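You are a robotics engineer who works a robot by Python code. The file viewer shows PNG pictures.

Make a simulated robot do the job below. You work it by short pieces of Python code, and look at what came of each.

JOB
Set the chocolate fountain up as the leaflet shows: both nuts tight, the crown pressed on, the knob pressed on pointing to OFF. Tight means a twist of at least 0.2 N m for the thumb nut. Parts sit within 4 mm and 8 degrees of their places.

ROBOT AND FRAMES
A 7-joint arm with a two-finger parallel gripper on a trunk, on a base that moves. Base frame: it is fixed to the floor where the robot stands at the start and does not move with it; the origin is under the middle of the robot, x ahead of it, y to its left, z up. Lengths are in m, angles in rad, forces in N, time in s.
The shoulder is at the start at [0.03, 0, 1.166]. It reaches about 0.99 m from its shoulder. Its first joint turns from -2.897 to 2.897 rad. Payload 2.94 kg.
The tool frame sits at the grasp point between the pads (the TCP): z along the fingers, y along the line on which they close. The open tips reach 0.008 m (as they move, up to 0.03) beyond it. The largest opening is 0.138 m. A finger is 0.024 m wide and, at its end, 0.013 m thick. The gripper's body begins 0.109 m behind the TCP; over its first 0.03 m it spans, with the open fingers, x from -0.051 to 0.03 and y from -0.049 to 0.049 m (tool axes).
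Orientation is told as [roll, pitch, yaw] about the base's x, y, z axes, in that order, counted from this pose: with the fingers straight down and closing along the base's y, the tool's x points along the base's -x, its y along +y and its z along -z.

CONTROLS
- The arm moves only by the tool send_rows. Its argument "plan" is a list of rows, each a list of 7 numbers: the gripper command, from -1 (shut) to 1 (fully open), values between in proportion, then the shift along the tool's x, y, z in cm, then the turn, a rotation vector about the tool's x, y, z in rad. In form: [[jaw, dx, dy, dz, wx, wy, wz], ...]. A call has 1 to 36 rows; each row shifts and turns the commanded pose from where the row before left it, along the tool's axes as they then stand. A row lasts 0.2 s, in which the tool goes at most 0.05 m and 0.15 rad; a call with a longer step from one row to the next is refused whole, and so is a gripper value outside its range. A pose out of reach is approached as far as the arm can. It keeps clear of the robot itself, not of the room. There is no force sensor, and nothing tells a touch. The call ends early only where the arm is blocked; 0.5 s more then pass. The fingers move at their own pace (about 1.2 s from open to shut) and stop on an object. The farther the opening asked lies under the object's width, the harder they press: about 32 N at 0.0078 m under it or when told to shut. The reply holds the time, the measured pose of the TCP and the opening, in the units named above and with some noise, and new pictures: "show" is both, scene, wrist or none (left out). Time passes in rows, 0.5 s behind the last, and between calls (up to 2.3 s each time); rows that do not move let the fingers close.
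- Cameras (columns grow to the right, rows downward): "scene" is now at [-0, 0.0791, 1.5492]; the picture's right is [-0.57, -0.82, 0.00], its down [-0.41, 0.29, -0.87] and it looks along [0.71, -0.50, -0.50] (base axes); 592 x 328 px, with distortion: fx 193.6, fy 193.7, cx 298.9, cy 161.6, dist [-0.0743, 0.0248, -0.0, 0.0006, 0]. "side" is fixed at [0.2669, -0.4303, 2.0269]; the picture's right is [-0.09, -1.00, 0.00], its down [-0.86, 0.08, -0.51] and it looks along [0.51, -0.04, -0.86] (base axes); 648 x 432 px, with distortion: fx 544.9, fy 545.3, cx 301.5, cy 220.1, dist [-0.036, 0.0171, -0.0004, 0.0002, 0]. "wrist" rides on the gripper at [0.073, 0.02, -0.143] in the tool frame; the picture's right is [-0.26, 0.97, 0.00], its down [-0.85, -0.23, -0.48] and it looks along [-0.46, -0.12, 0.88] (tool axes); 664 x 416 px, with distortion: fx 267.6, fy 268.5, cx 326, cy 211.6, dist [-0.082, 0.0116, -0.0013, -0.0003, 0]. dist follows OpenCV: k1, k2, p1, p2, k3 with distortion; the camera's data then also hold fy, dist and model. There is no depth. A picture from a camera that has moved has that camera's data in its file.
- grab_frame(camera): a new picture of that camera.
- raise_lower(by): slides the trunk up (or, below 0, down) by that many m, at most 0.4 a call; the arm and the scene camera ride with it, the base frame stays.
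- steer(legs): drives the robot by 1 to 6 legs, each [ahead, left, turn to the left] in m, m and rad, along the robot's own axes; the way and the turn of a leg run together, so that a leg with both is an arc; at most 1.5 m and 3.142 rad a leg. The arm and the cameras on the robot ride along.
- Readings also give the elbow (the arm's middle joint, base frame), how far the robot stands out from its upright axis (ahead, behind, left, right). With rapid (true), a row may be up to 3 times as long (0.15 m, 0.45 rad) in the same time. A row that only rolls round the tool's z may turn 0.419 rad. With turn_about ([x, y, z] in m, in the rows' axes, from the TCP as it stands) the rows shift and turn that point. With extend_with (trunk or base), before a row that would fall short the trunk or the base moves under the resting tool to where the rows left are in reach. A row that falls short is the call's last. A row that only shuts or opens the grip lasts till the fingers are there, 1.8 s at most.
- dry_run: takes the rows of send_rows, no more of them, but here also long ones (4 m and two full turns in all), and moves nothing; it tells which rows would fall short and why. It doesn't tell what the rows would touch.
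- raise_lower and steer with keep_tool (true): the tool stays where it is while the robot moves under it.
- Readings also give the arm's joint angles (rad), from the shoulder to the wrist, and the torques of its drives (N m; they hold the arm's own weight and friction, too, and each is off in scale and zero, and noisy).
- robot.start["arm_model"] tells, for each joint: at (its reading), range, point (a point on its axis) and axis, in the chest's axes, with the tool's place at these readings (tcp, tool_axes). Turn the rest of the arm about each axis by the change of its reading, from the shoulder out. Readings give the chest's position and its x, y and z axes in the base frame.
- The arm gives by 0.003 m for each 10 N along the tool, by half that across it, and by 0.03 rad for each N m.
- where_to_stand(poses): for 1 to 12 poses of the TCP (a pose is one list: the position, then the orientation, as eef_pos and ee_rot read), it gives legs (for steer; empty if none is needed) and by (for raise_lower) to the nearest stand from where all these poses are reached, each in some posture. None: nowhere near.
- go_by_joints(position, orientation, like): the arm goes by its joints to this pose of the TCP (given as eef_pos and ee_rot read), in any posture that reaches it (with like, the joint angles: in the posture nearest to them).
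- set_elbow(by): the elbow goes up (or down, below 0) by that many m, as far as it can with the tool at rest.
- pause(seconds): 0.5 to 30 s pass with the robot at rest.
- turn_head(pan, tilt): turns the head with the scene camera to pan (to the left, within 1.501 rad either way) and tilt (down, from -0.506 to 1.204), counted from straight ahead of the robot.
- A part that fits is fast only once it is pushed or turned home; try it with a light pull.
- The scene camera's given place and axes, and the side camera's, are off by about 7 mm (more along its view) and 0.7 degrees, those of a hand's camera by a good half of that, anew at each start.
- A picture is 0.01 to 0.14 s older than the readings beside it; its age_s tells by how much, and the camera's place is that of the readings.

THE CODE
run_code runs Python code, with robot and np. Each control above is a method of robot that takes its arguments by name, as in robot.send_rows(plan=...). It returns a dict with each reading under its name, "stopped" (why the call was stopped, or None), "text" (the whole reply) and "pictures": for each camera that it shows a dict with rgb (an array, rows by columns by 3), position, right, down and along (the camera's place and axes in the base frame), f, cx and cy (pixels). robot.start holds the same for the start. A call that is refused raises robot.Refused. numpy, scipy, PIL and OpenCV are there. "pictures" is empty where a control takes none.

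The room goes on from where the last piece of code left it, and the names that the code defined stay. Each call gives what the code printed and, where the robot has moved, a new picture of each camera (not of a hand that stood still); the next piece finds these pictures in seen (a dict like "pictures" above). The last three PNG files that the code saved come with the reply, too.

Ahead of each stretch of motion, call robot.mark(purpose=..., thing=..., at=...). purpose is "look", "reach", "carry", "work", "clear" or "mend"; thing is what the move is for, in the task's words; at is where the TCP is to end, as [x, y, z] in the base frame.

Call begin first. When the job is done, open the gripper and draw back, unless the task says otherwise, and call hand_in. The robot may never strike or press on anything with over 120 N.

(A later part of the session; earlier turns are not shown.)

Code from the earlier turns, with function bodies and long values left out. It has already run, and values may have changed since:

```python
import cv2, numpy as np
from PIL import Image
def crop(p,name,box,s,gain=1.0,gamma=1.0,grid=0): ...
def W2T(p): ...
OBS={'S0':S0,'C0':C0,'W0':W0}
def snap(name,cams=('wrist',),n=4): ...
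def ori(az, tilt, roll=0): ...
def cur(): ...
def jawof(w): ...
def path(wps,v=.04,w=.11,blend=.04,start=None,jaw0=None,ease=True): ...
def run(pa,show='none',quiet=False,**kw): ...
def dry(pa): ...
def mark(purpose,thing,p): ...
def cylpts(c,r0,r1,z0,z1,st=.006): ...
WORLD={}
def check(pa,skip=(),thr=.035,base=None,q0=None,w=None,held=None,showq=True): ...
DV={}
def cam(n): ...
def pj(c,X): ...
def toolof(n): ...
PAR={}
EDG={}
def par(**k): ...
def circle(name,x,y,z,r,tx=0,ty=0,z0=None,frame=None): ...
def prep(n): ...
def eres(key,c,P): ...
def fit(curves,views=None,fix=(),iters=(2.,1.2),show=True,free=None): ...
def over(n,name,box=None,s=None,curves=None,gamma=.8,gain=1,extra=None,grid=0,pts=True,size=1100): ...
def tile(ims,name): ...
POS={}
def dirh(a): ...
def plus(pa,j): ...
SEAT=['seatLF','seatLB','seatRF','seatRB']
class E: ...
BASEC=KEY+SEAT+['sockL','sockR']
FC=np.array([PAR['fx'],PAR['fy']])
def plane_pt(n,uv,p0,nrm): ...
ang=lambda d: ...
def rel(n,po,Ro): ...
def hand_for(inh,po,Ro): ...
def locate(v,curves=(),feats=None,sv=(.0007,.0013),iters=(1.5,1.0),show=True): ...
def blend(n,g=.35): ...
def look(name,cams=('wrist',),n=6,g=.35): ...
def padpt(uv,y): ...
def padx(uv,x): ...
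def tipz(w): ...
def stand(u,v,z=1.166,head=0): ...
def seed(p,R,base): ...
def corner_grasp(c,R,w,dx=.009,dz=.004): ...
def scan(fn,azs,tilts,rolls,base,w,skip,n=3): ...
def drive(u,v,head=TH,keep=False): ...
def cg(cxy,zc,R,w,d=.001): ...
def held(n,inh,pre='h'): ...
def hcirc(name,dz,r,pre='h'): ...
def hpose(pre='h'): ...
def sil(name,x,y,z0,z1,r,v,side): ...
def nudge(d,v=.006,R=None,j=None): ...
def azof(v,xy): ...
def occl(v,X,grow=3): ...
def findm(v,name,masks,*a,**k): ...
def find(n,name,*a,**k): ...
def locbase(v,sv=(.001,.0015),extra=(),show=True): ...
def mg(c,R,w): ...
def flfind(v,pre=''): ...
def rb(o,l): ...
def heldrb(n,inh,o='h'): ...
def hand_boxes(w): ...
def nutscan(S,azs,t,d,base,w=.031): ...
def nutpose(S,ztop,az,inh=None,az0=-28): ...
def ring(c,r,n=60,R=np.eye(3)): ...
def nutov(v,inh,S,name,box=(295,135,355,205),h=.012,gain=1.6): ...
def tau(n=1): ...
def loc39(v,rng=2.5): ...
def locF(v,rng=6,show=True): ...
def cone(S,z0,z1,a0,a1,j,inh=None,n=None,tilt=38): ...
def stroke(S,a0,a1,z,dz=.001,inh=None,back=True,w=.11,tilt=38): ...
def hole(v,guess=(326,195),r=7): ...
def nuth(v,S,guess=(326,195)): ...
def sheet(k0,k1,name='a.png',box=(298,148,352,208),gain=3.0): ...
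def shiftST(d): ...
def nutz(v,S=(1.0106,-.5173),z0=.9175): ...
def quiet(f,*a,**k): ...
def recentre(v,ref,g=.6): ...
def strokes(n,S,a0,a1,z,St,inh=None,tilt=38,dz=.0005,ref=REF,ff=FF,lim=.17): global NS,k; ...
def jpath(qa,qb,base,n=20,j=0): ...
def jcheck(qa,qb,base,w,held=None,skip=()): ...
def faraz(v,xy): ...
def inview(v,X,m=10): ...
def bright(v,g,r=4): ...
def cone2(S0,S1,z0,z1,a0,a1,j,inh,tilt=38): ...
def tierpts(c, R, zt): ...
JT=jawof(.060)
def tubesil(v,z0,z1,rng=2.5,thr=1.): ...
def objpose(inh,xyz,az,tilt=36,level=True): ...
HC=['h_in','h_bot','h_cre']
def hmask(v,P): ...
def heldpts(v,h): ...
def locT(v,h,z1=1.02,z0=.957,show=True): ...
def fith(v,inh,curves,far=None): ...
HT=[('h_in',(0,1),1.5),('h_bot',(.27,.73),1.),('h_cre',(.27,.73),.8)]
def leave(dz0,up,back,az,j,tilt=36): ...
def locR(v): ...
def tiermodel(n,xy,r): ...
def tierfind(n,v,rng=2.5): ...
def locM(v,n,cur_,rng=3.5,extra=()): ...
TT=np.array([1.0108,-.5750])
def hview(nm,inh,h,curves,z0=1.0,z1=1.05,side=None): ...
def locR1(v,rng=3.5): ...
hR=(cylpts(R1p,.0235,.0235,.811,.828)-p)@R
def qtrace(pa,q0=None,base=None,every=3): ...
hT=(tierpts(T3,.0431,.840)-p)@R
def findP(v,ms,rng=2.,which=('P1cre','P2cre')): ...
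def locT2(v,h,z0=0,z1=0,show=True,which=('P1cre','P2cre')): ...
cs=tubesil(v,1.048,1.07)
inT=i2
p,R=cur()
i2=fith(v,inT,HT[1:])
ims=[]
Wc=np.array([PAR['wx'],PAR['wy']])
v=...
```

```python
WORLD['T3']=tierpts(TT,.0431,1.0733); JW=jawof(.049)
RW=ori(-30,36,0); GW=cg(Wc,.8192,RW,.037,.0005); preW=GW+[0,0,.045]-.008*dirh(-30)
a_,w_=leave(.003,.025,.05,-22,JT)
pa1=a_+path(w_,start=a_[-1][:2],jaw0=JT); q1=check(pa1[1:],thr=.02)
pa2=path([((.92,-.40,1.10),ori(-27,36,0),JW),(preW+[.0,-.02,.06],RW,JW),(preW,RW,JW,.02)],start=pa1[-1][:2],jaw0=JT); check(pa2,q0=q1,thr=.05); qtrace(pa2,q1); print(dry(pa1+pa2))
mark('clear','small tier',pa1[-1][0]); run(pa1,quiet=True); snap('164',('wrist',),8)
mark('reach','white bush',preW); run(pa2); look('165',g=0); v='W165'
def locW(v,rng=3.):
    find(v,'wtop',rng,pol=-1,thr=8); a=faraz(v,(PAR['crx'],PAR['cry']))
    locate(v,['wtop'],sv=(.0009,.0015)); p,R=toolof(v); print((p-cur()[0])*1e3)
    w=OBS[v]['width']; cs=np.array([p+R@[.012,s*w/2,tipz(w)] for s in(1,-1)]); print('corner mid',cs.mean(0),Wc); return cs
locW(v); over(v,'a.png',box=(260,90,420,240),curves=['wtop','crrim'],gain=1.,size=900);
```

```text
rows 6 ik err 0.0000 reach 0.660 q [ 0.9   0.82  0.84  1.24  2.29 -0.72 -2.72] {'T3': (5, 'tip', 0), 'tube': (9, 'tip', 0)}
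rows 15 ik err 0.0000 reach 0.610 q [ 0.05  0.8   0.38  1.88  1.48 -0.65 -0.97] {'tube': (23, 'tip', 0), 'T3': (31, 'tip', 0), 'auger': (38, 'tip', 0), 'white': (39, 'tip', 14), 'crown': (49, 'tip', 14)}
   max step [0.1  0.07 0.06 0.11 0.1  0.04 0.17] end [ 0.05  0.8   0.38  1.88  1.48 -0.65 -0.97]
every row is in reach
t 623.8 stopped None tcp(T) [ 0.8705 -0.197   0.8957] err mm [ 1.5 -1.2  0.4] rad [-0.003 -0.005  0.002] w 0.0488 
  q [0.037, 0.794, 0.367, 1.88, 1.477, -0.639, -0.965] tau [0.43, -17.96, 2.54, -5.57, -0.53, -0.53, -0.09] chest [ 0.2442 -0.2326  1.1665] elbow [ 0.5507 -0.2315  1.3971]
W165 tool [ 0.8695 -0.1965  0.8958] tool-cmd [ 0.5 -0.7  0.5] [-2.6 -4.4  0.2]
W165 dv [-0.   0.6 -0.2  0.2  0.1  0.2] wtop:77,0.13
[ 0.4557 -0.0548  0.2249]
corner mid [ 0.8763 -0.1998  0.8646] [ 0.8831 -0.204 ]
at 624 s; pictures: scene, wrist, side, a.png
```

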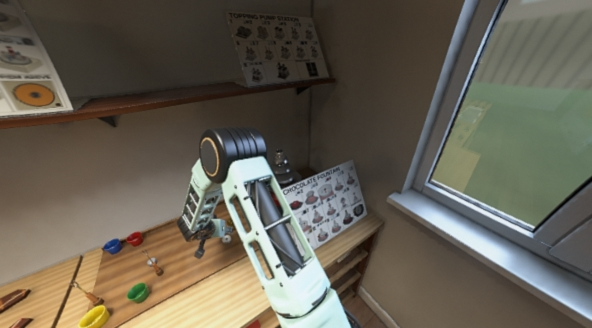

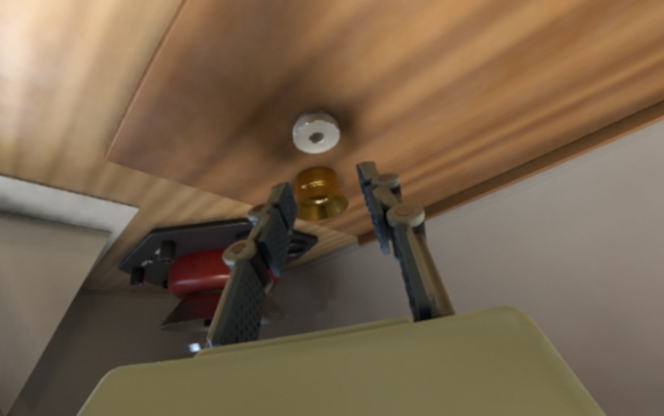

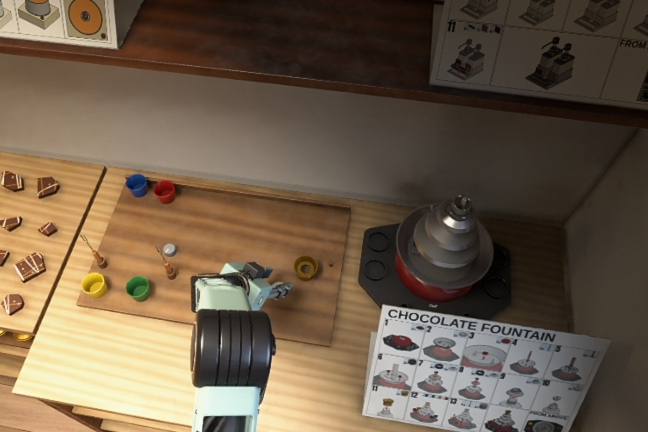

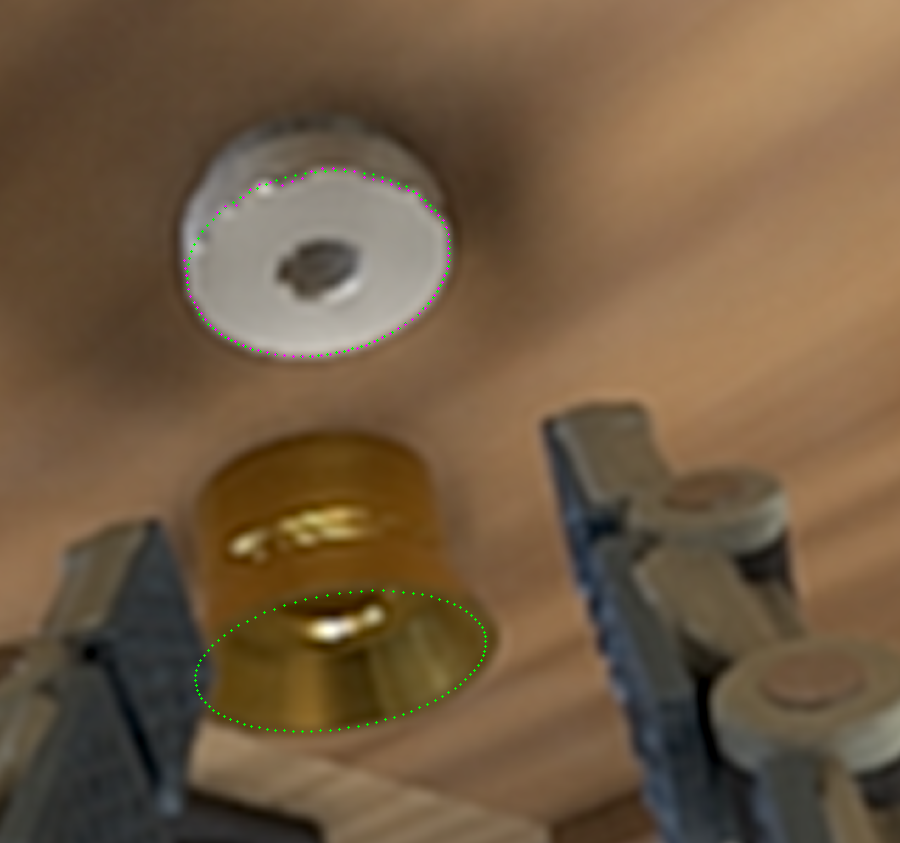

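```python
pa=path([(GW+[0,0,.015]-.002*dirh(-30),RW,JW,.02),(GW,RW,JW,.007)],jaw0=JW)
mark('reach','white bush',GW); run(pa); look('166',g=0); v='W166'; cs=locW(v)
over(v,'a.png',box=(275,135,375,215),curves=['wtop'],extra=[cs,ring(np.r_[Wc,.8177],.0187),ring(np.r_[Wc,.8115],.0165)],gain=1.1,size=1000);
```

```text
t 625.3 stopped None tcp(T) [ 0.877  -0.2017  0.8498] err mm [ 1.1 -1.9 -0.5] rad [-0.003 -0.005  0.002] w 0.0488 
  q [0.019, 0.904, 0.33, 1.833, 1.363, -0.63, -0.864] tau [0.44, -18.74, 2.44, -4.71, -0.56, -0.77, -0.04] chest [ 0.2441 -0.2326  1.1665] elbow [ 0.5755 -0.2259  1.3641]
W166 tool [ 0.8767 -0.2013  0.8505] tool-cmd [ 0.7 -1.5  0.1] [-3.  -3.8 -0.2]
W166 dv [ 0.7  1.4 -0.1  0.4  0.1  0.6] wtop:83,0.26
[ 1.4753 -0.0111 -0.0202]
corner mid [ 0.8842 -0.2038  0.8193] [ 0.8831 -0.204 ]
at 625 s; pictures: scene, wrist, side, a.png
```

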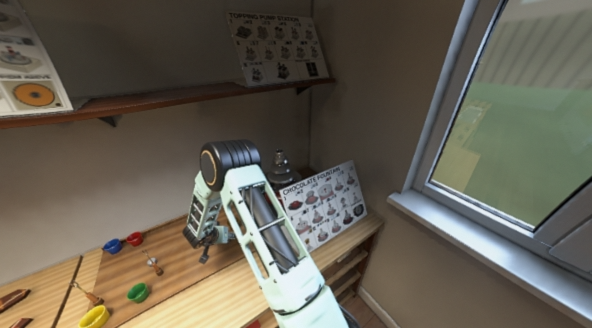

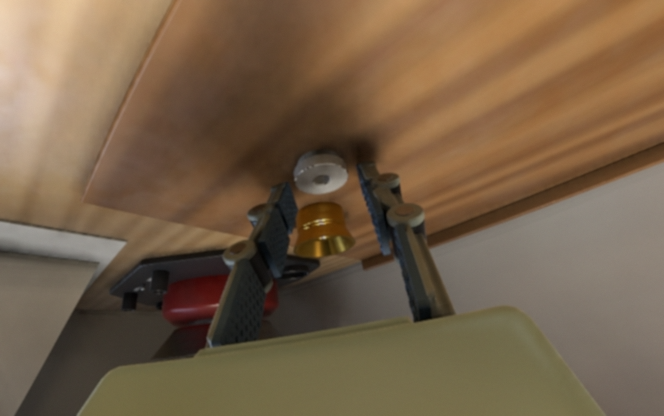

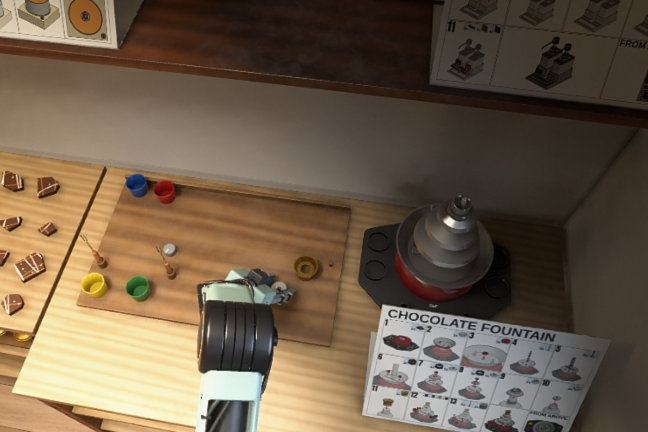

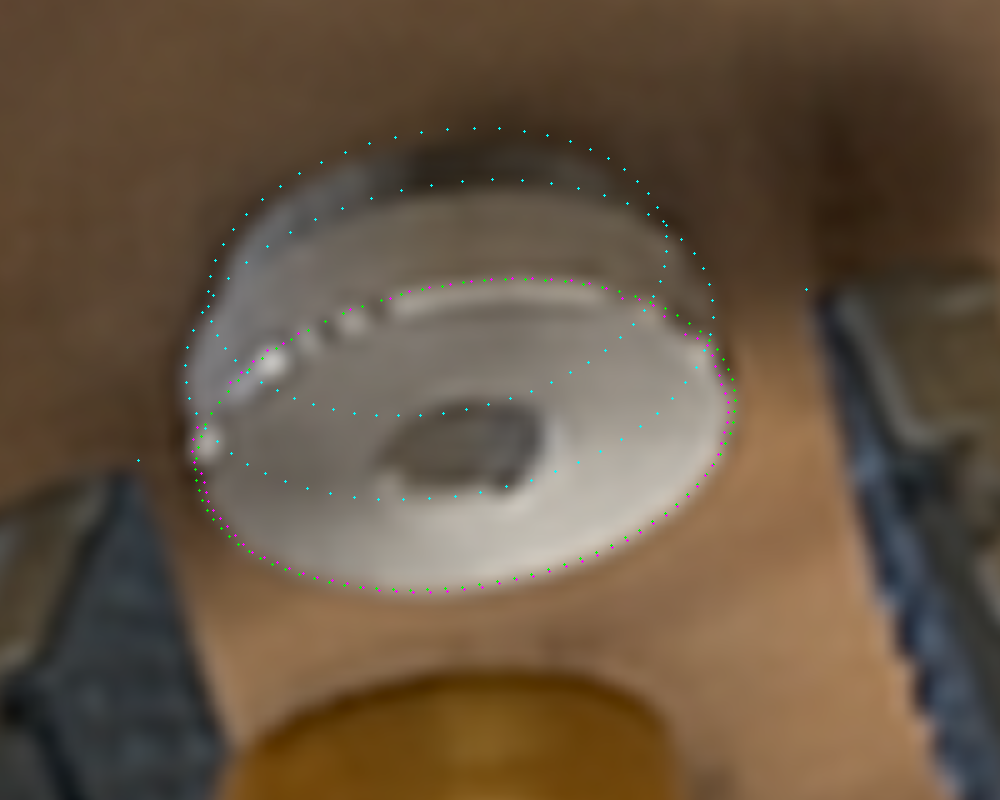

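```python
run(plus(nudge(np.array([0,0,-.0012])-.001*dirh(-30),v=.004),-1)); look('167',g=0); v='W167'; cs=locW(v)
inW=rel(v,np.array([PAR['wx'],PAR['wy'],PAR['wz']]),np.eye(3)); print(inW[0]*1e3)
p,R=toolof(v); hW=(cylpts(Wc,.0165,.0187,.8115,.8257)-p)@R; WORLD.pop('white',None)
over(v,'a.png',box=(275,135,375,215),curves=['wtop'],extra=[cs,ring(np.r_[Wc,.8183],.0187)],gain=1.1,size=900);
pH,RH=objpose(inW,np.r_[TT,1.109+.0142+.006],-22); pH=pH-[.0005,0,.0005]
p,R=cur()
pa=path([(p+[0,0,.03],R,-1,.015),(p+[.015,-.03,.16],R,-1),((.96,-.42,1.16),ori(-24,36,0),-1),(pH+[-.008,.025,.008],RH,-1),(pH,RH,-1,.012)],v=.04)
check(pa,w=.037,held=hW,thr=.05); print(dry(pa))
```

```text
t 626.6 stopped None tcp(T) [ 0.8765 -0.1993  0.8503] err mm [ 1.4 -0.   1.2] rad [-0.003 -0.005  0.002] w 0.0368 
  q [0.017, 0.904, 0.328, 1.834, 1.358, -0.632, -0.857] tau [0.44, -18.96, 2.43, -4.83, -0.47, -0.71, -0.09] chest [ 0.2441 -0.2326  1.1665] elbow [ 0.5755 -0.2259  1.3641]
W167 tool [ 0.8759 -0.1996  0.849 ] tool-cmd [ 0.8 -0.3 -0.1] [-2.4 -3.9  1.4]
W167 dv [ 0.1  0.2 -0.3  0.   0.3  0.1] wtop:54,0.16
[ 0.9728 -0.0323 -0.4422]
corner mid [ 0.8829 -0.2033  0.8176] [ 0.8831 -0.204 ]
[ 6.7985 -0.466  23.5429]
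rows 20 ik err 0.0002 reach 0.674 q [ 0.75  0.94  0.79  0.85  2.38 -0.91 -2.9 ] {'tray': (5, 'held', 0), 'auger': (8, 'held', 17), 'table': (16, 'held', 0), 'tube': (17, 'held', 19), 'crown': (31, 'tip', 1), 'T3': (42, 'held', 19)}
every row is in reach
at 627 s; pictures: scene, wrist, side, a.png
```

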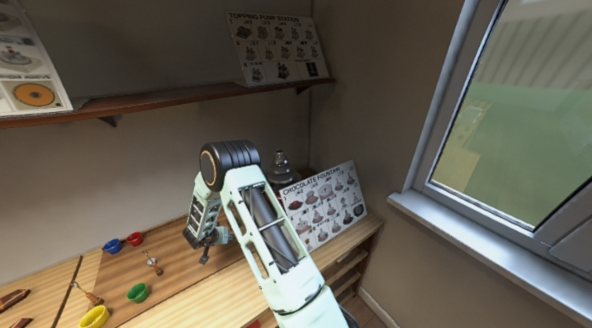

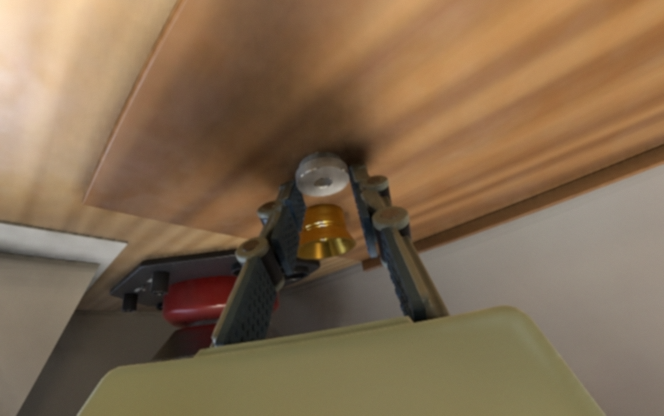

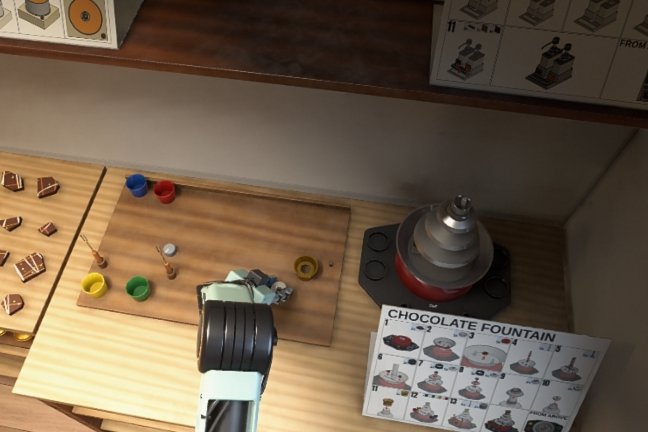

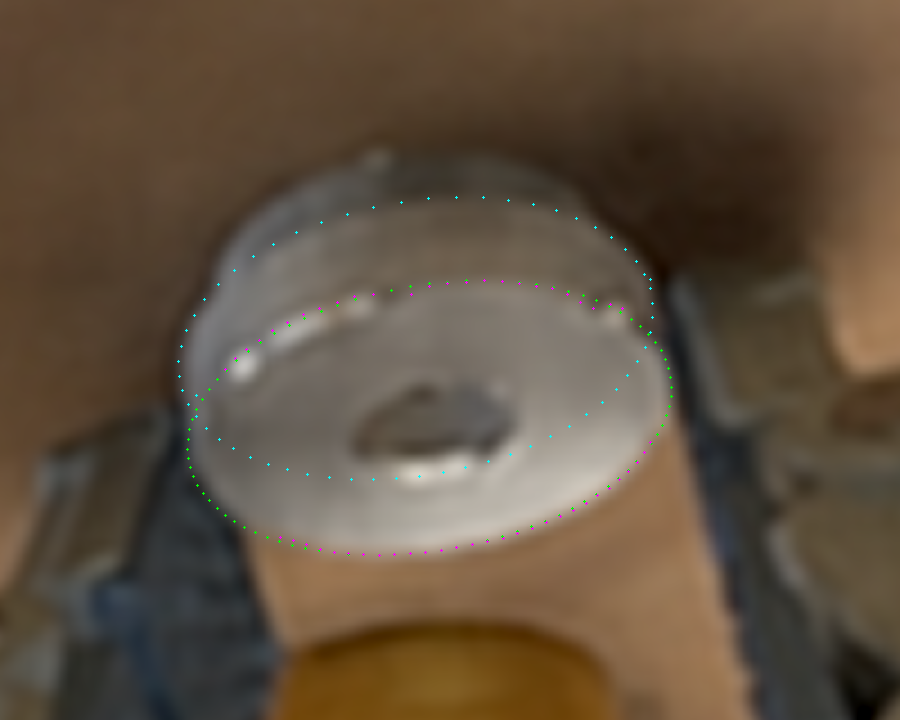

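```python
mark('carry','white bush',pH); run(pa); look('168',g=0,n=8); v='W168'
hcirc('w_top',0,.0187); hcirc('w_fb',-.0074,.0189); hcirc('w_bot',-.0138,.0160); hcirc('w_hole',0,.006)
WORLD['T2']=np.vstack([tierpts(TT,.058,1.025)])
cs=locT2(v,np.vstack([hW,(WORLD['T3']-toolof(v)[0])@toolof(v)[1]]))
c,tl=held(v,inW); print(c,tl); cs=tubesil(v,1.076,1.092)
over(v,'a.png',box=(265,90,385,215),curves=['w_top','w_fb','w_bot','w_hole','ttop','ttin','a2top']+cs,gain=1.7,pts=False);
```

```text
t 631.1 stopped None tcp(T) [ 1.0023 -0.5714  1.1518] err mm [-0.3 -0.   0.1] rad [-0.004 -0.003 -0.005] w 0.0368 
  q [0.766, 0.955, 0.836, 0.852, 2.332, -0.918, -2.878] tau [0.13, -22.82, 4.72, -7.42, -0.3, 1.22, -0.05] chest [ 0.2442 -0.2327  1.1665] elbow [ 0.5117 -0.4263  1.3554]
W168 tool [ 1.0037 -0.5708  1.1523] tool-cmd [1.1 0.6 0.6] [-4.3 -4.9 -3.7]
W168 dv [-0.9 -2.  -0.2  1.1 -0.2 -1. ] Brim:34,0.24 seatRF:35,0.29 P1cre:30,0.12 P2cre:70,0.16
[ 1.0106 -0.5765  1.1291] [-0.0032 -0.005   0.    ]
at 631 s; pictures: scene, wrist, side, a.png
```

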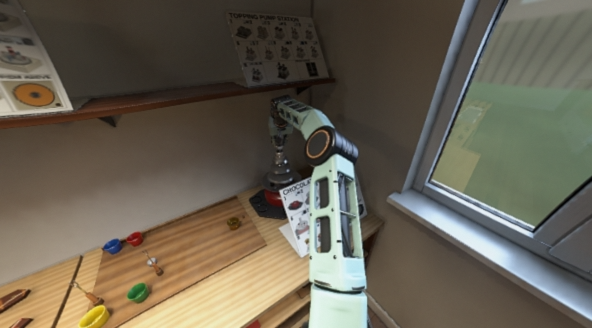

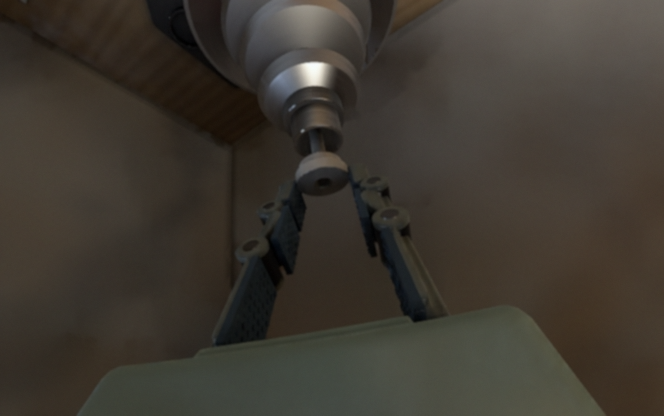

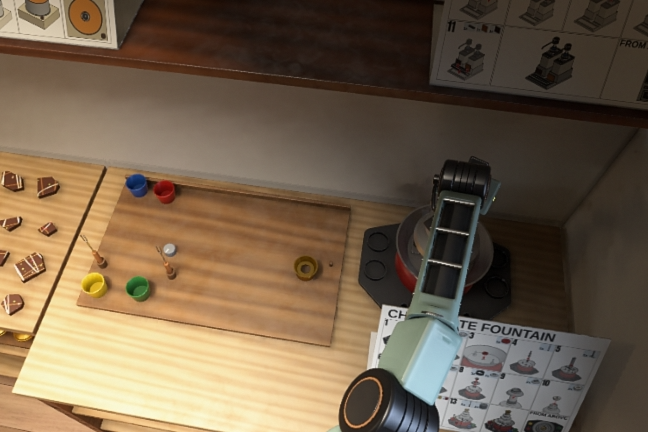

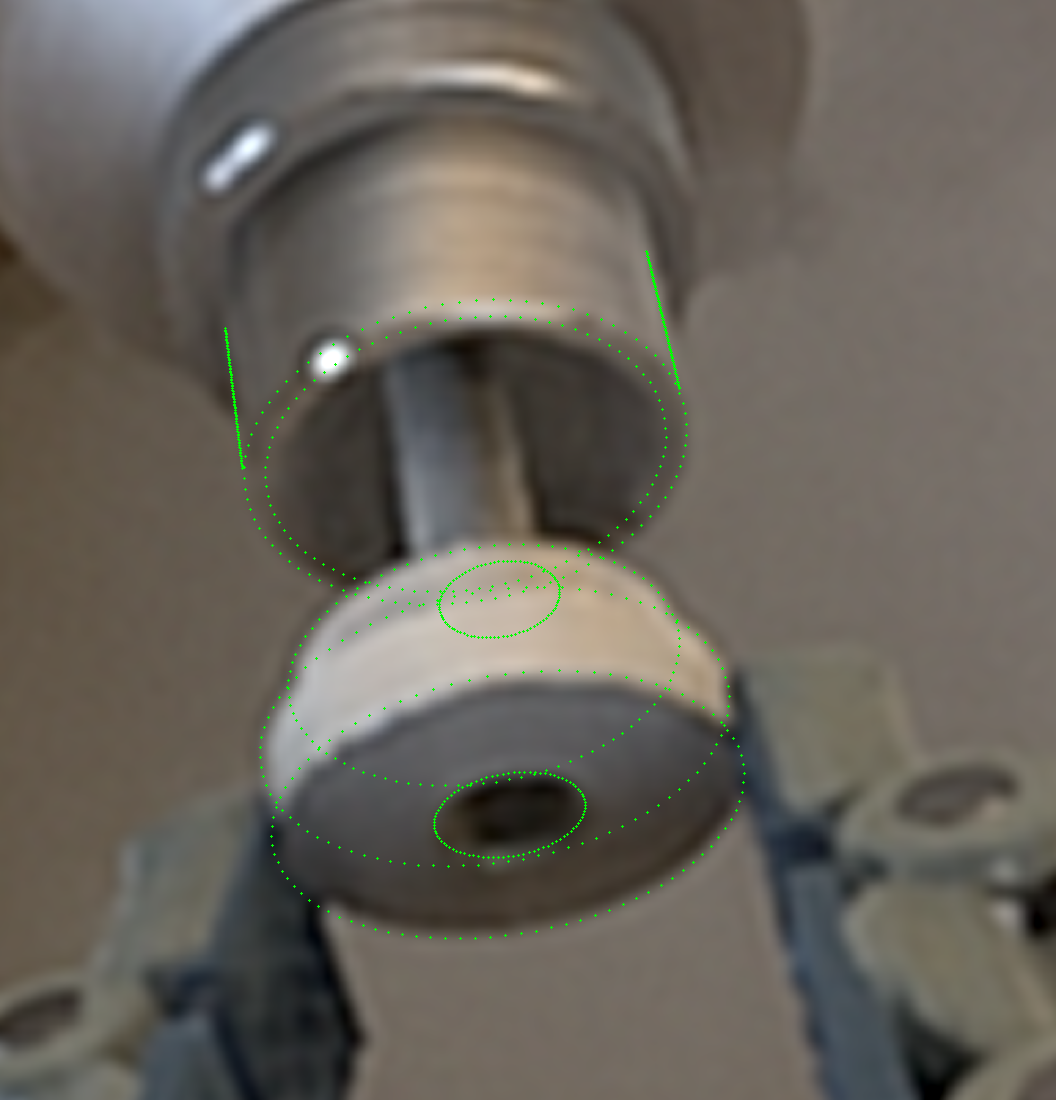

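```python
p,R=cur()
run(path([(p+[.0004,.0012,-.002],R,-1,.003),(p+[.0004,.0012,-.013],R,-1,.004)])); look('169',g=0,n=8); v='W169'
def T3m(v,h): return np.vstack([h,(WORLD['T3']-toolof(v)[0])@toolof(v)[1]])
locT2(v,T3m(v,hW)); c,tl=held(v,inW); print(c,tl); cs=tubesil(v,1.076,1.092)
over(v,'a.png',box=(265,100,385,215),curves=['w_top','w_bot','w_hole','ttop']+cs,gain=1.7,pts=False,size=900);
```

```text
t 632.5 stopped None tcp(T) [ 1.003  -0.5713  1.1396] err mm [-0.  -1.1  0.9] rad [-0.004 -0.005 -0.004] w 0.0368 
  q [0.773, 0.958, 0.831, 0.887, 2.321, -0.887, -2.857] tau [0.74, -22.01, 5.35, -7.55, -0.15, 1.06, -0.11] chest [ 0.2441 -0.2327  1.1665] elbow [ 0.5109 -0.43    1.3547]
W169 tool [ 1.0033 -0.5707  1.1398] tool-cmd [ 0.3 -0.5  1.1] [-3.5 -3.8 -3.2]
W169 dv [-0.1 -0.6 -0.9  1.1 -0.6 -1. ] Brim:35,0.15 seatRF:35,0.51 P1cre:32,0.14 P2cre:77,0.18
[ 1.0109 -0.5751  1.116 ] [-0.0024 -0.0044  0.    ]
at 632 s; pictures: scene, wrist, side, a.png
```

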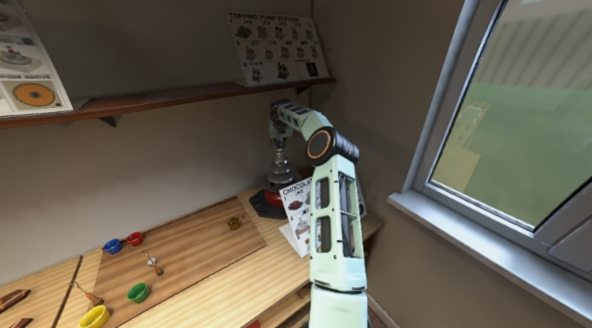

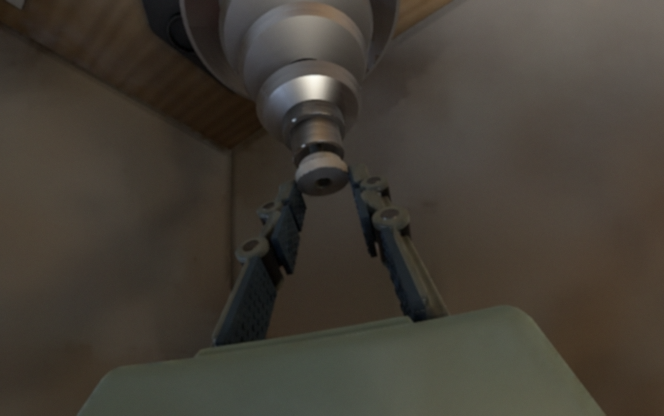

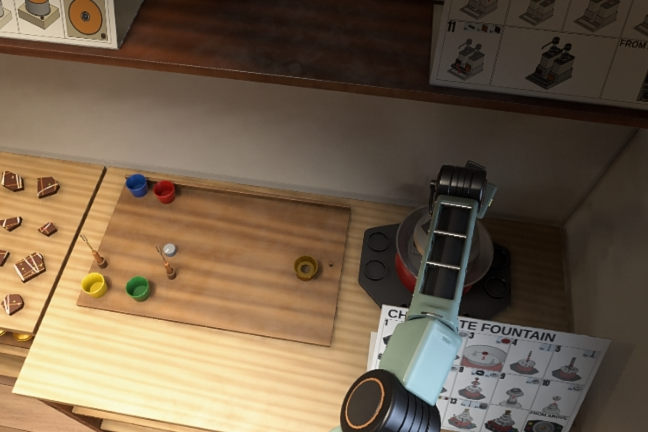

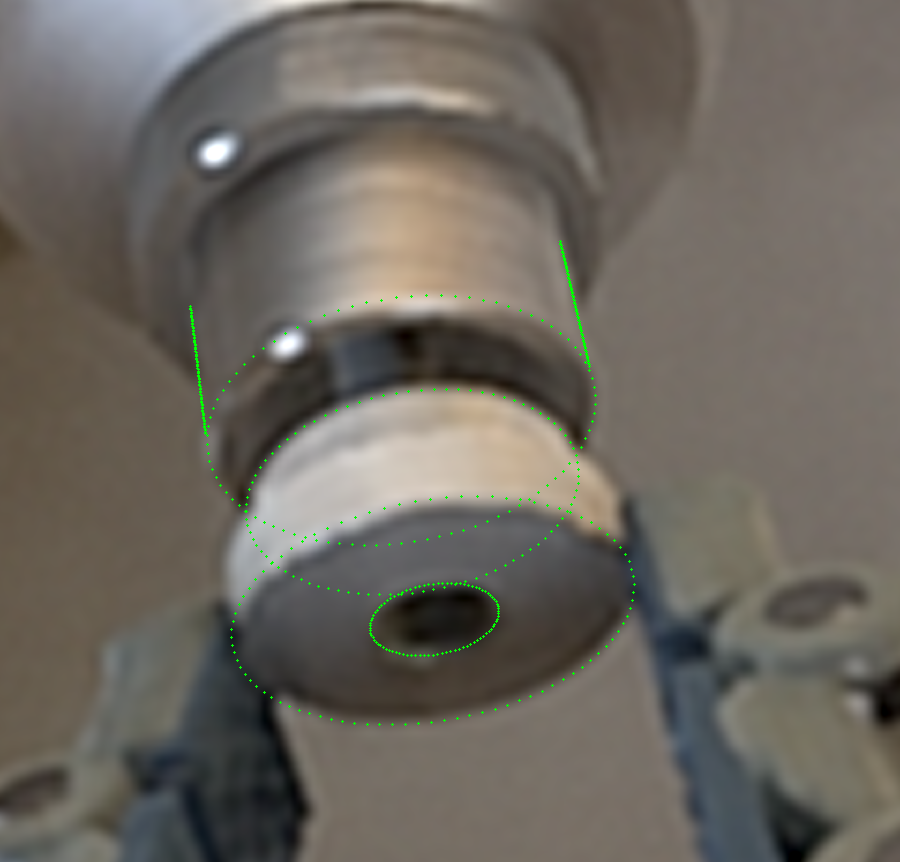

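```python
run(nudge([.0002,0,-.0165],v=.004)); look('170',g=0,n=8); v='W170'
locT2(v,T3m(v,hW)); c,tl=held(v,inW); print(c,tl); cs=tubesil(v,1.076,1.092)
over(v,'a.png',box=(265,110,385,215),curves=['w_top','w_hole','ttop']+cs,gain=1.7,pts=False,size=900);
```

```text
t 633.8 stopped None tcp(T) [ 1.0031 -0.5709  1.1271] err mm [-0.1 -0.7  4.9] rad [-0.005 -0.007 -0.002] w 0.0368 
  q [0.782, 0.965, 0.824, 0.922, 2.307, -0.852, -2.836] tau [0.94, -18.34, 4.28, -5.31, -0.17, 0.39, -0.05] chest [ 0.2437 -0.2324  1.1666] elbow [ 0.5092 -0.4355  1.3512]
W170 tool [ 1.0023 -0.5698  1.1267] tool-cmd [-0.9  0.4  4.5] [-4.  -6.2 -3.2]
W170 dv [ 1.  -1.4 -0.6  0.4  0.2 -0.7] Brim:35,0.18 seatRF:35,0.30 P1cre:39,0.19 P2cre:71,0.24
[ 1.011  -0.575   1.1031] [-0.0036 -0.0061  0.    ]
at 634 s; pictures: scene, wrist, side, a.png
```

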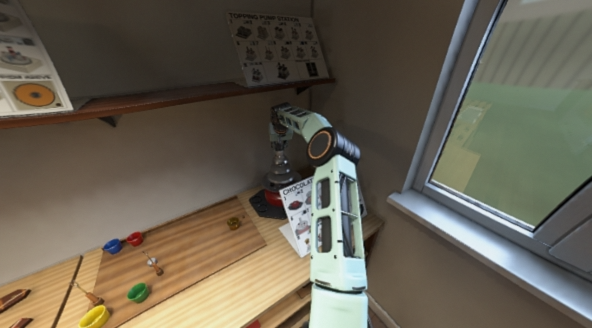

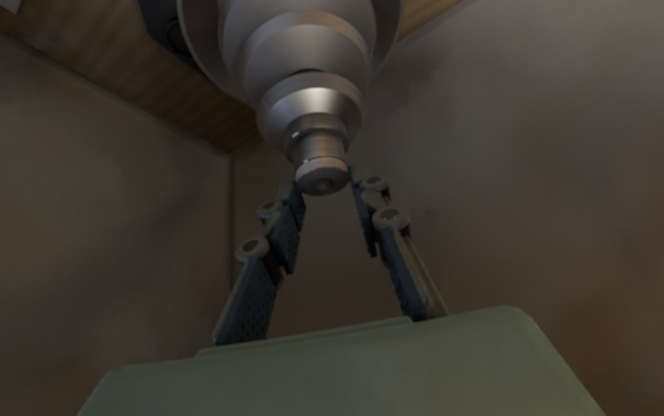

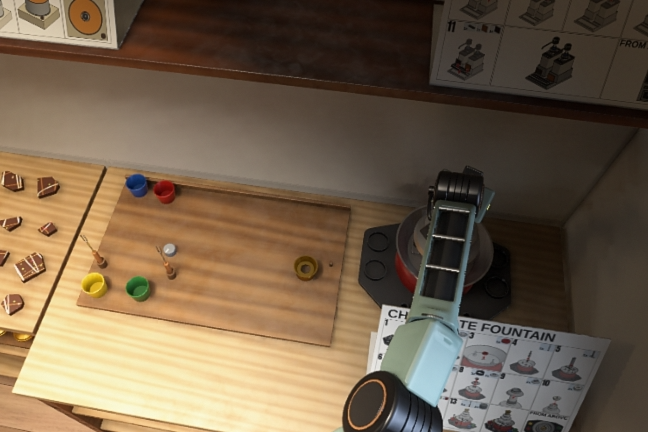

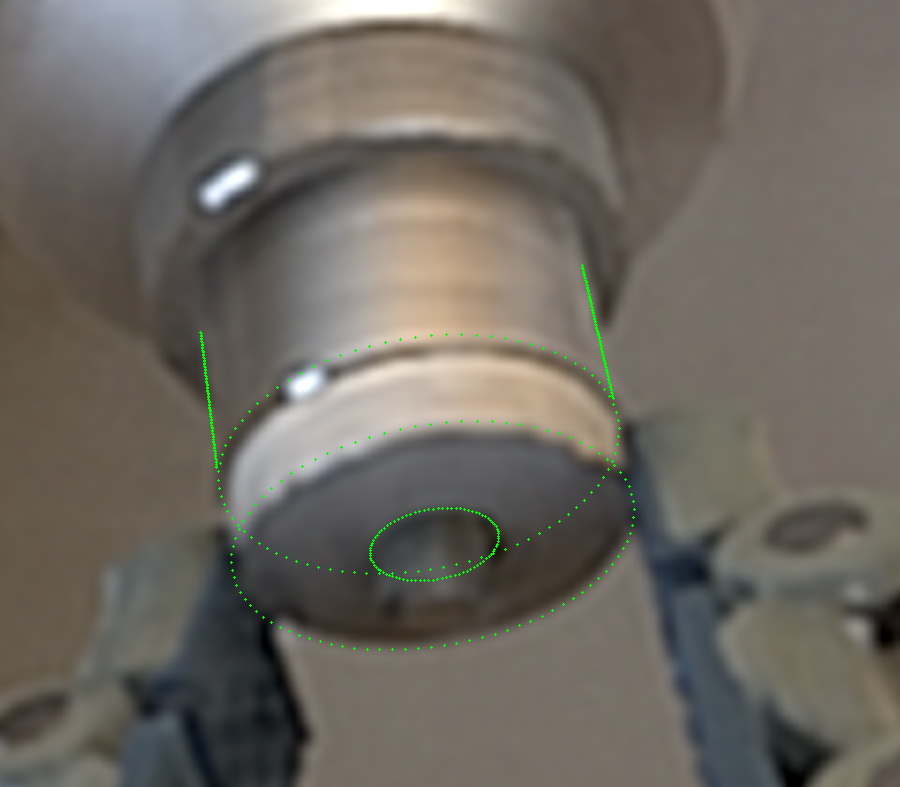

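```python
WORLD['W']=cylpts(TT,.0187,.0187,1.095,1.103)
CRc=np.array([PAR['crx'],PAR['cry']])
par(cx_=(CRc[0],.002),cy_=(CRc[1],.002),cbr=(.0238,.002),cbz=(.8113,.0005),ctr=(.030,.002),ctz=(.847,.003))
circle('c_bot','cx_','cy_','cbz','cbr'); circle('c_top','cx_','cy_','ctz','ctr')
vs=['W36','W139','W165','W166','W167','W90','W129','W13','W21','W28','S0']
for v in vs:
    if not inview(v,np.r_[CRc,.83]): print('no',v); continue
    a=faraz(v,CRc); find(v,'c_bot',2.5 if v[0]=='W' else 1.5,arc=(a+.3,a+.7),thr=3,step=1.); find(v,'c_top',2.5 if v[0]=='W' else 1.5,arc=(a-.24,a+.24),thr=4,step=1.)
    for k_ in [k_ for k_ in EDG if k_[0]==v and len(EDG[k_]['d'])<6]: del EDG[k_]
fit(['c_bot','c_top'])
CRc=np.array([PAR['cx_'],PAR['cy_']])
ex=[ring(np.r_[CRc,z],r) for z,r in [(.8335,.0238)]]
ims=[cv2.resize(over(v,None,curves=['c_bot','c_top'],extra=ex,size=450,gain=1.2),(450,450)) for v in ['W166','W160','W13','W90']]
ims2=[cv2.resize(crop({'rgbf':prep(v)},None,b,3,1.5,.8),(450,450)) for v,b in [('W147',(20,0,260,100)),('W154',(65,255,140,330)),('W21',tuple(int(x) for x in np.r_[np.ravel(pj(cam('W21'),np.r_[CRc,.835][None]))-35,np.ravel(pj(cam('W21'),np.r_[CRc,.835][None]))+35])),('W8',tuple(int(x) for x in np.r_[np.ravel(pj(cam('W8'),np.r_[CRc,.835][None]))-30,np.ravel(pj(cam('W8'),np.r_[CRc,.835][None]))+30]))]]
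Image.fromarray(np.vstack([np.hstack(ims),np.hstack(ims2)])).save('a.png')
```

```text
cbr 23.4(0.1)  cbz 811.4(0.1)  ctr 28.2(0.1)  ctz 847.3(0.1)  cx_ 941.6(0.1)  cy_ -259.9(0.1)
    W36/c_bot:49,0.32 W36/c_top:32,0.18 W139/c_bot:39,0.20 W139/c_top:49,0.48 W165/c_bot:47,0.17 W165/c_top:49,0.52 W166/c_bot:39,0.09 W166/c_top:63,0.33 W167/c_bot:32,0.08 W167/c_top:51,0.50 W90/c_bot:58,0.45 W90/c_top:63,0.26 W129/c_bot:52,0.51 W129/c_top:70,0.10 W13/c_bot:37,0.38 W13/c_top:41,0.87 W21/c_bot:51,0.22 W21/c_top:69,0.85 W28/c_bot:41,0.40 W28/c_top:51,0.43 S0/c_bot:23,0.09 S0/c_top:33,0.39
at 634 s; pictures: a.png
```

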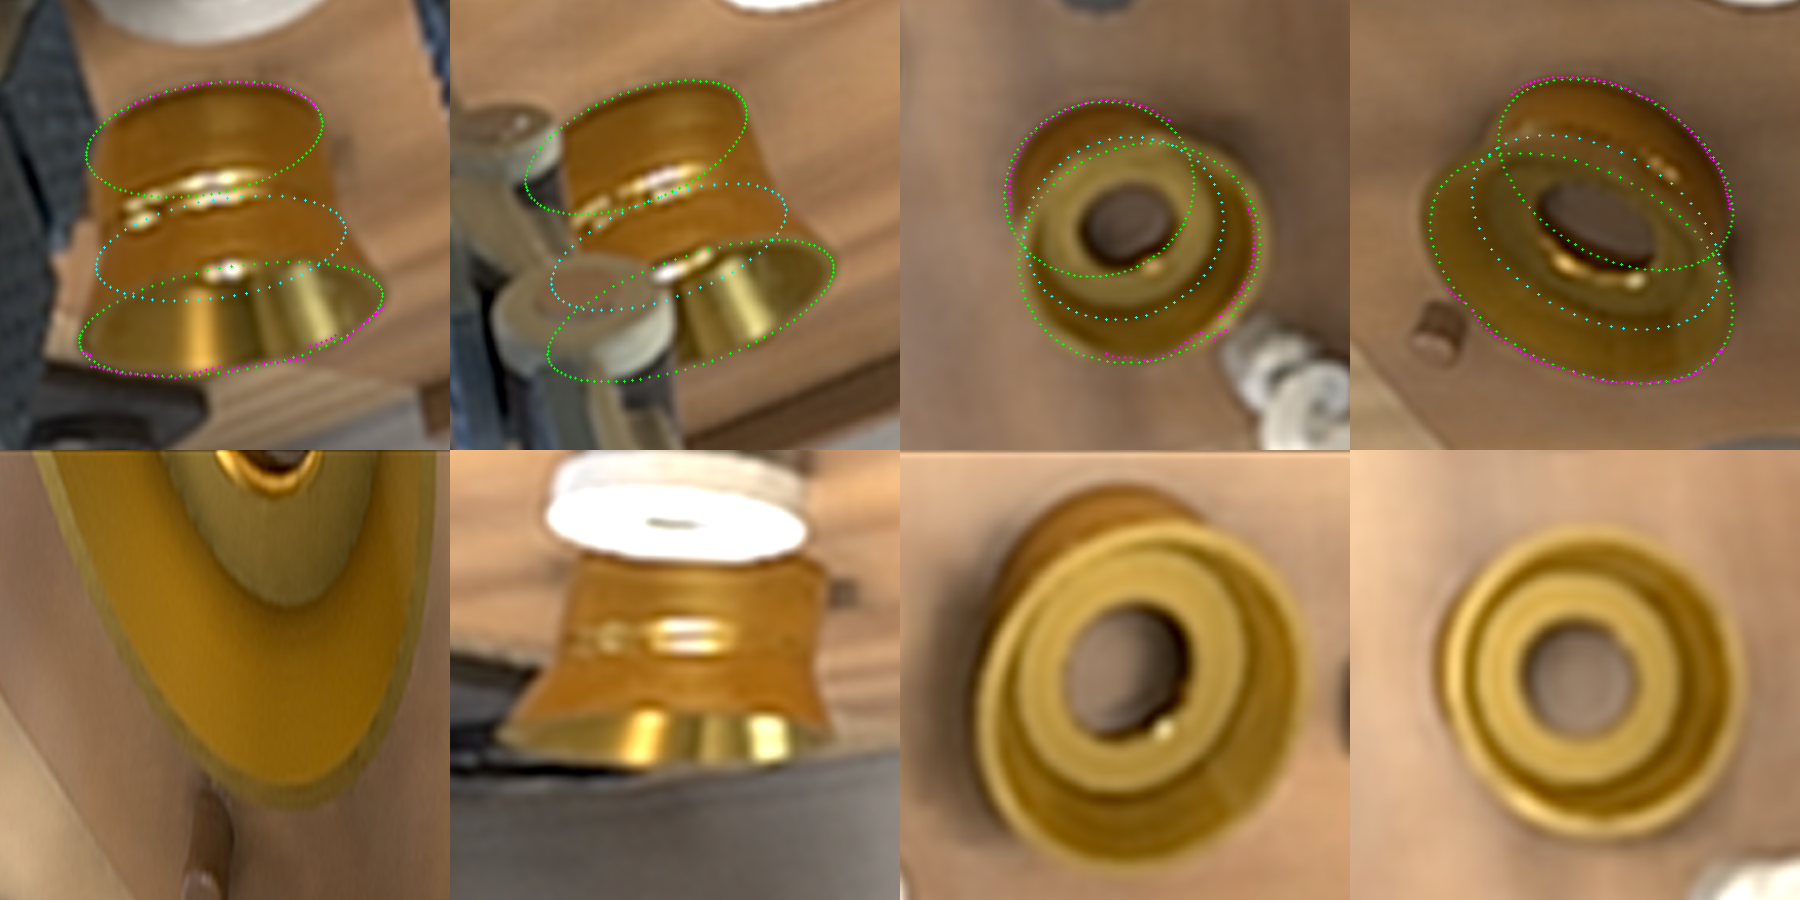

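```python
JC=jawof(.072); RC=ori(-28,36,0); GC=np.r_[CRc,.8462]-RC@[0,0,.017]; preC=GC+[0,0,.04]-.008*dirh(-28)
a_,w_=leave(.003,.025,.045,-22,JW)
pa1=a_+path(w_,start=a_[-1][:2],jaw0=JW); q1=check(pa1[1:],thr=.02)
pa2=path([((.94,-.42,1.10),ori(-26,36,0),JC),(preC+[.0,-.01,.06],RC,JC),(preC,RC,JC,.02)],start=pa1[-1][:2],jaw0=JW); check(pa2,q0=q1,thr=.05); qtrace(pa2,q1); print(dry(pa1+pa2))
mark('clear','white bush',pa1[-1][0]); run(pa1,quiet=True); snap('171',('wrist',),8)
mark('reach','crown',preC); run(pa2); look('172',g=0); v='W172'
def locC(v,rng=3.):
    a=faraz(v,CRc); find(v,'c_bot',rng,arc=(a+.3,a+.7),thr=3,step=1.); find(v,'c_top',rng,arc=(a-.24,a+.24),thr=4,step=1.)
    for k_ in ['seatLB','seatLF']: find(v,k_,2,pol=1,thr=.12,mode='ridge',wt=.6)
    locate(v,['c_bot','c_top','seatLB','seatLF'],sv=(.001,.0015)); p,R=toolof(v); print((p-cur()[0])*1e3)
locC(v); tile([over(v,None,box=(260,70,380,190),curves=['c_bot','c_top'],gain=1.1,size=700),over('W171',None,box=(260,60,380,180),curves=[],gain=1.7,size=700)],'a.png')
```

```text
rows 5 ik err 0.0000 reach 0.667 q [ 0.89  0.82  0.85  1.16  2.33 -0.8  -2.77] {'tube': (3, 'tip', 0), 'W': (4, 'tip', 0), 'auger': (18, 'tip', 0)}
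rows 14 ik err 0.0001 reach 0.624 q [ 0.12  0.85  0.32  1.72  1.57 -0.52 -1.23] {'crown': (24, 'tip', 13), 'W': (30, 'tip', 0), 'tube': (33, 'tip', 0), 'auger': (37, 'tip', 0)}
   max step [0.1  0.05 0.06 0.11 0.09 0.05 0.16] end [ 0.12  0.85  0.32  1.72  1.57 -0.52 -1.23]
every row is in reach
t 638.9 stopped None tcp(T) [ 0.9273 -0.2527  0.9003] err mm [ 1.6 -1.3  0.3] rad [-0.003 -0.004 -0.001] w 0.0719 
  q [0.178, 0.859, 0.389, 1.717, 1.529, -0.569, -1.225] tau [0.26, -18.86, 2.93, -6.4, -0.62, -0.28, -0.05] chest [ 0.244  -0.2327  1.1665] elbow [ 0.566  -0.2728  1.3765]
W172 tool [ 0.9252 -0.2537  0.9001] tool-cmd [-0.5 -2.3  0.2] [-3.9 -2.6 -1.4]
W172 dv [ 0.3  1.1 -0.3 -1.1 -0.6  0.2] c_bot:64,0.08 c_top:74,0.28 seatLB:28,0.30 seatLF:28,0.55
[-0.1569 -1.2556  0.0483]
at 639 s; pictures: scene, wrist, side, a.png
```

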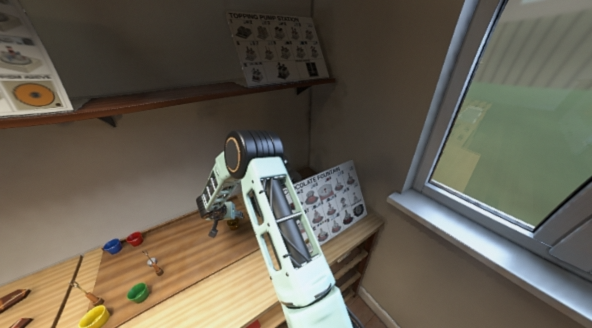

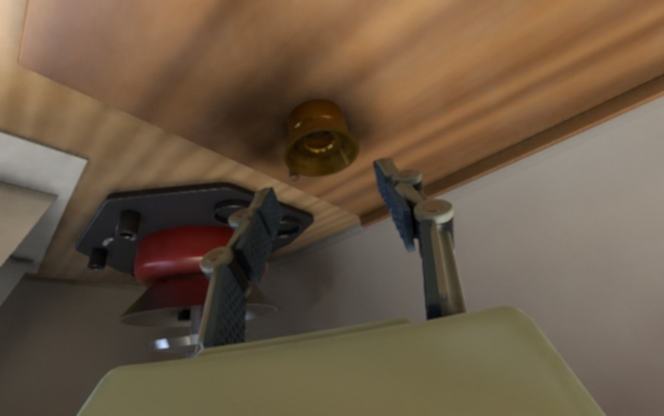

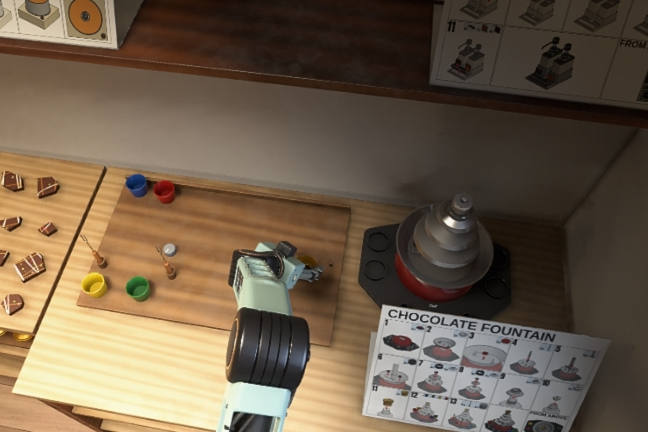

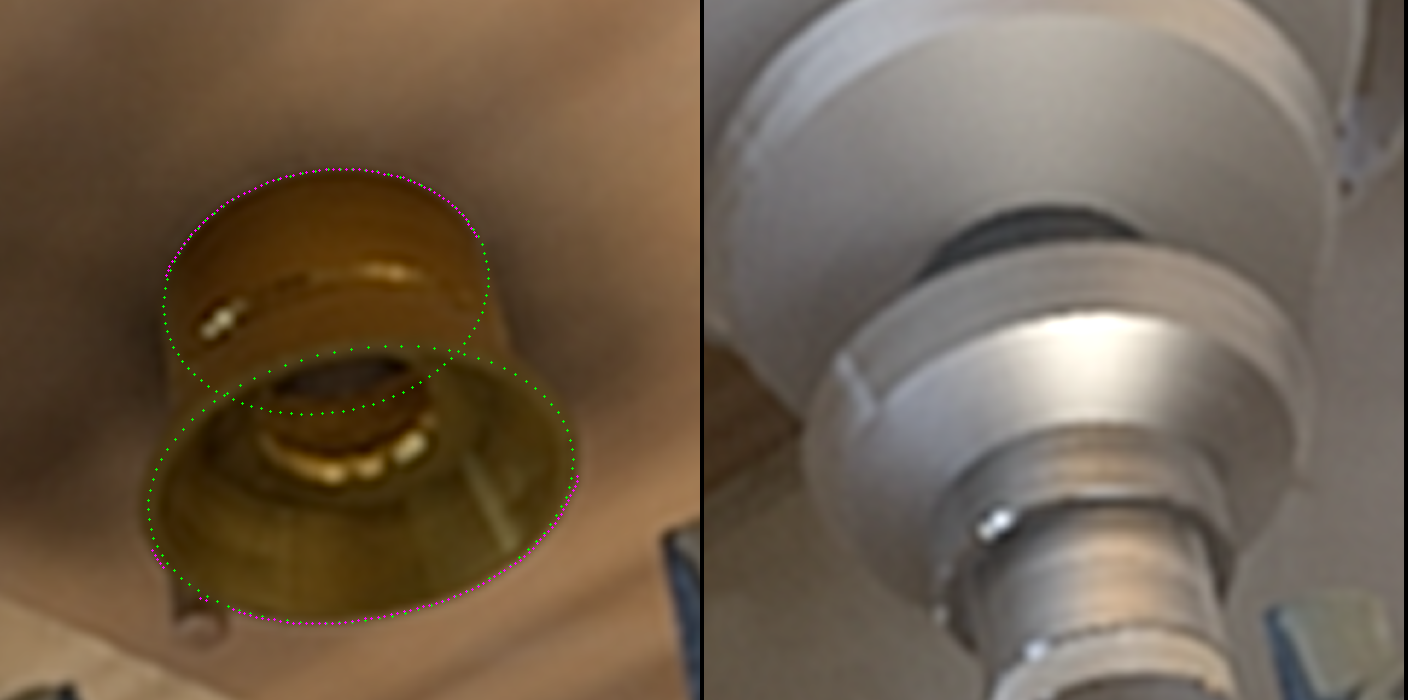

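```python
import inspect
print(list(WORLD.keys()))
print(list(POS.keys()))
print(cur())
```

```text
['leaflet', 'table', 'shelf', 'back', 'right', 'base', 'tray', 'blue', 'red', 'yellow', 'green', 'knob', 'crown', 'forkL', 'forkR', 'bowl', 'studs', 'sealF', 'auger', 'tube', 'flange', 'nutL', 'nutR', 'T1', 'R1', 'T2', 'R2', 'T3', 'W']
['blue', 'red', 'yellow', 'green', 't1', 'knob', 'nut1', 'ring1', 'forkL', 'forkR', 'crown', 'flL', 'tube', 'ring2', 'nut2', 'white', 'seal', 't2', 't3', 'auger']
(array([ 0.9257, -0.2514,  0.9   ]), array([[-0.7143,  0.4695,  0.519 ],
       [ 0.3798,  0.8829, -0.2759],
       [-0.5878,  0.    , -0.809 ]]))
at 639 s; pictures: none, as the robot has not moved
```

```python
over('W172','a.png',box=(0,0,664,416),s=1.8,curves=['c_bot','c_top'])
print(GC,preC,JC,CRc)
print(cur()[0], toolof('W172')[0], W2T(OBS['W172']['cmd'][0]))
print({k:PAR[k] for k in PAR if k.startswith('c')})
```

```text
[ 0.9327 -0.2552  0.86  ] [ 0.9257 -0.2514  0.9   ] 0.043478260869564966 [ 0.9416 -0.2599]
[ 0.9257 -0.2514  0.9   ] [ 0.9255 -0.2527  0.9   ] [ 0.9257 -0.2514  0.9   ]
{'crx': np.float64(0.9422187322024218), 'cry': np.float64(-0.2597748534298557), 'crz': np.float64(0.8469926387351371), 'crr': np.float64(0.026753166227390178), 'cupz': np.float64(0.8512218435841298), 'cupr': np.float64(0.026301175052291785), 'cx_': np.float64(0.9415674754460843), 'cy_': np.float64(-0.2598665518251925), 'cbr': np.float64(0.023355017381048976), 'cbz': np.float64(0.8113889592811604), 'ctr': np.float64(0.028201420456299624), 'ctz': np.float64(0.8473060695785207)}
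at 639 s; pictures: a.png
```

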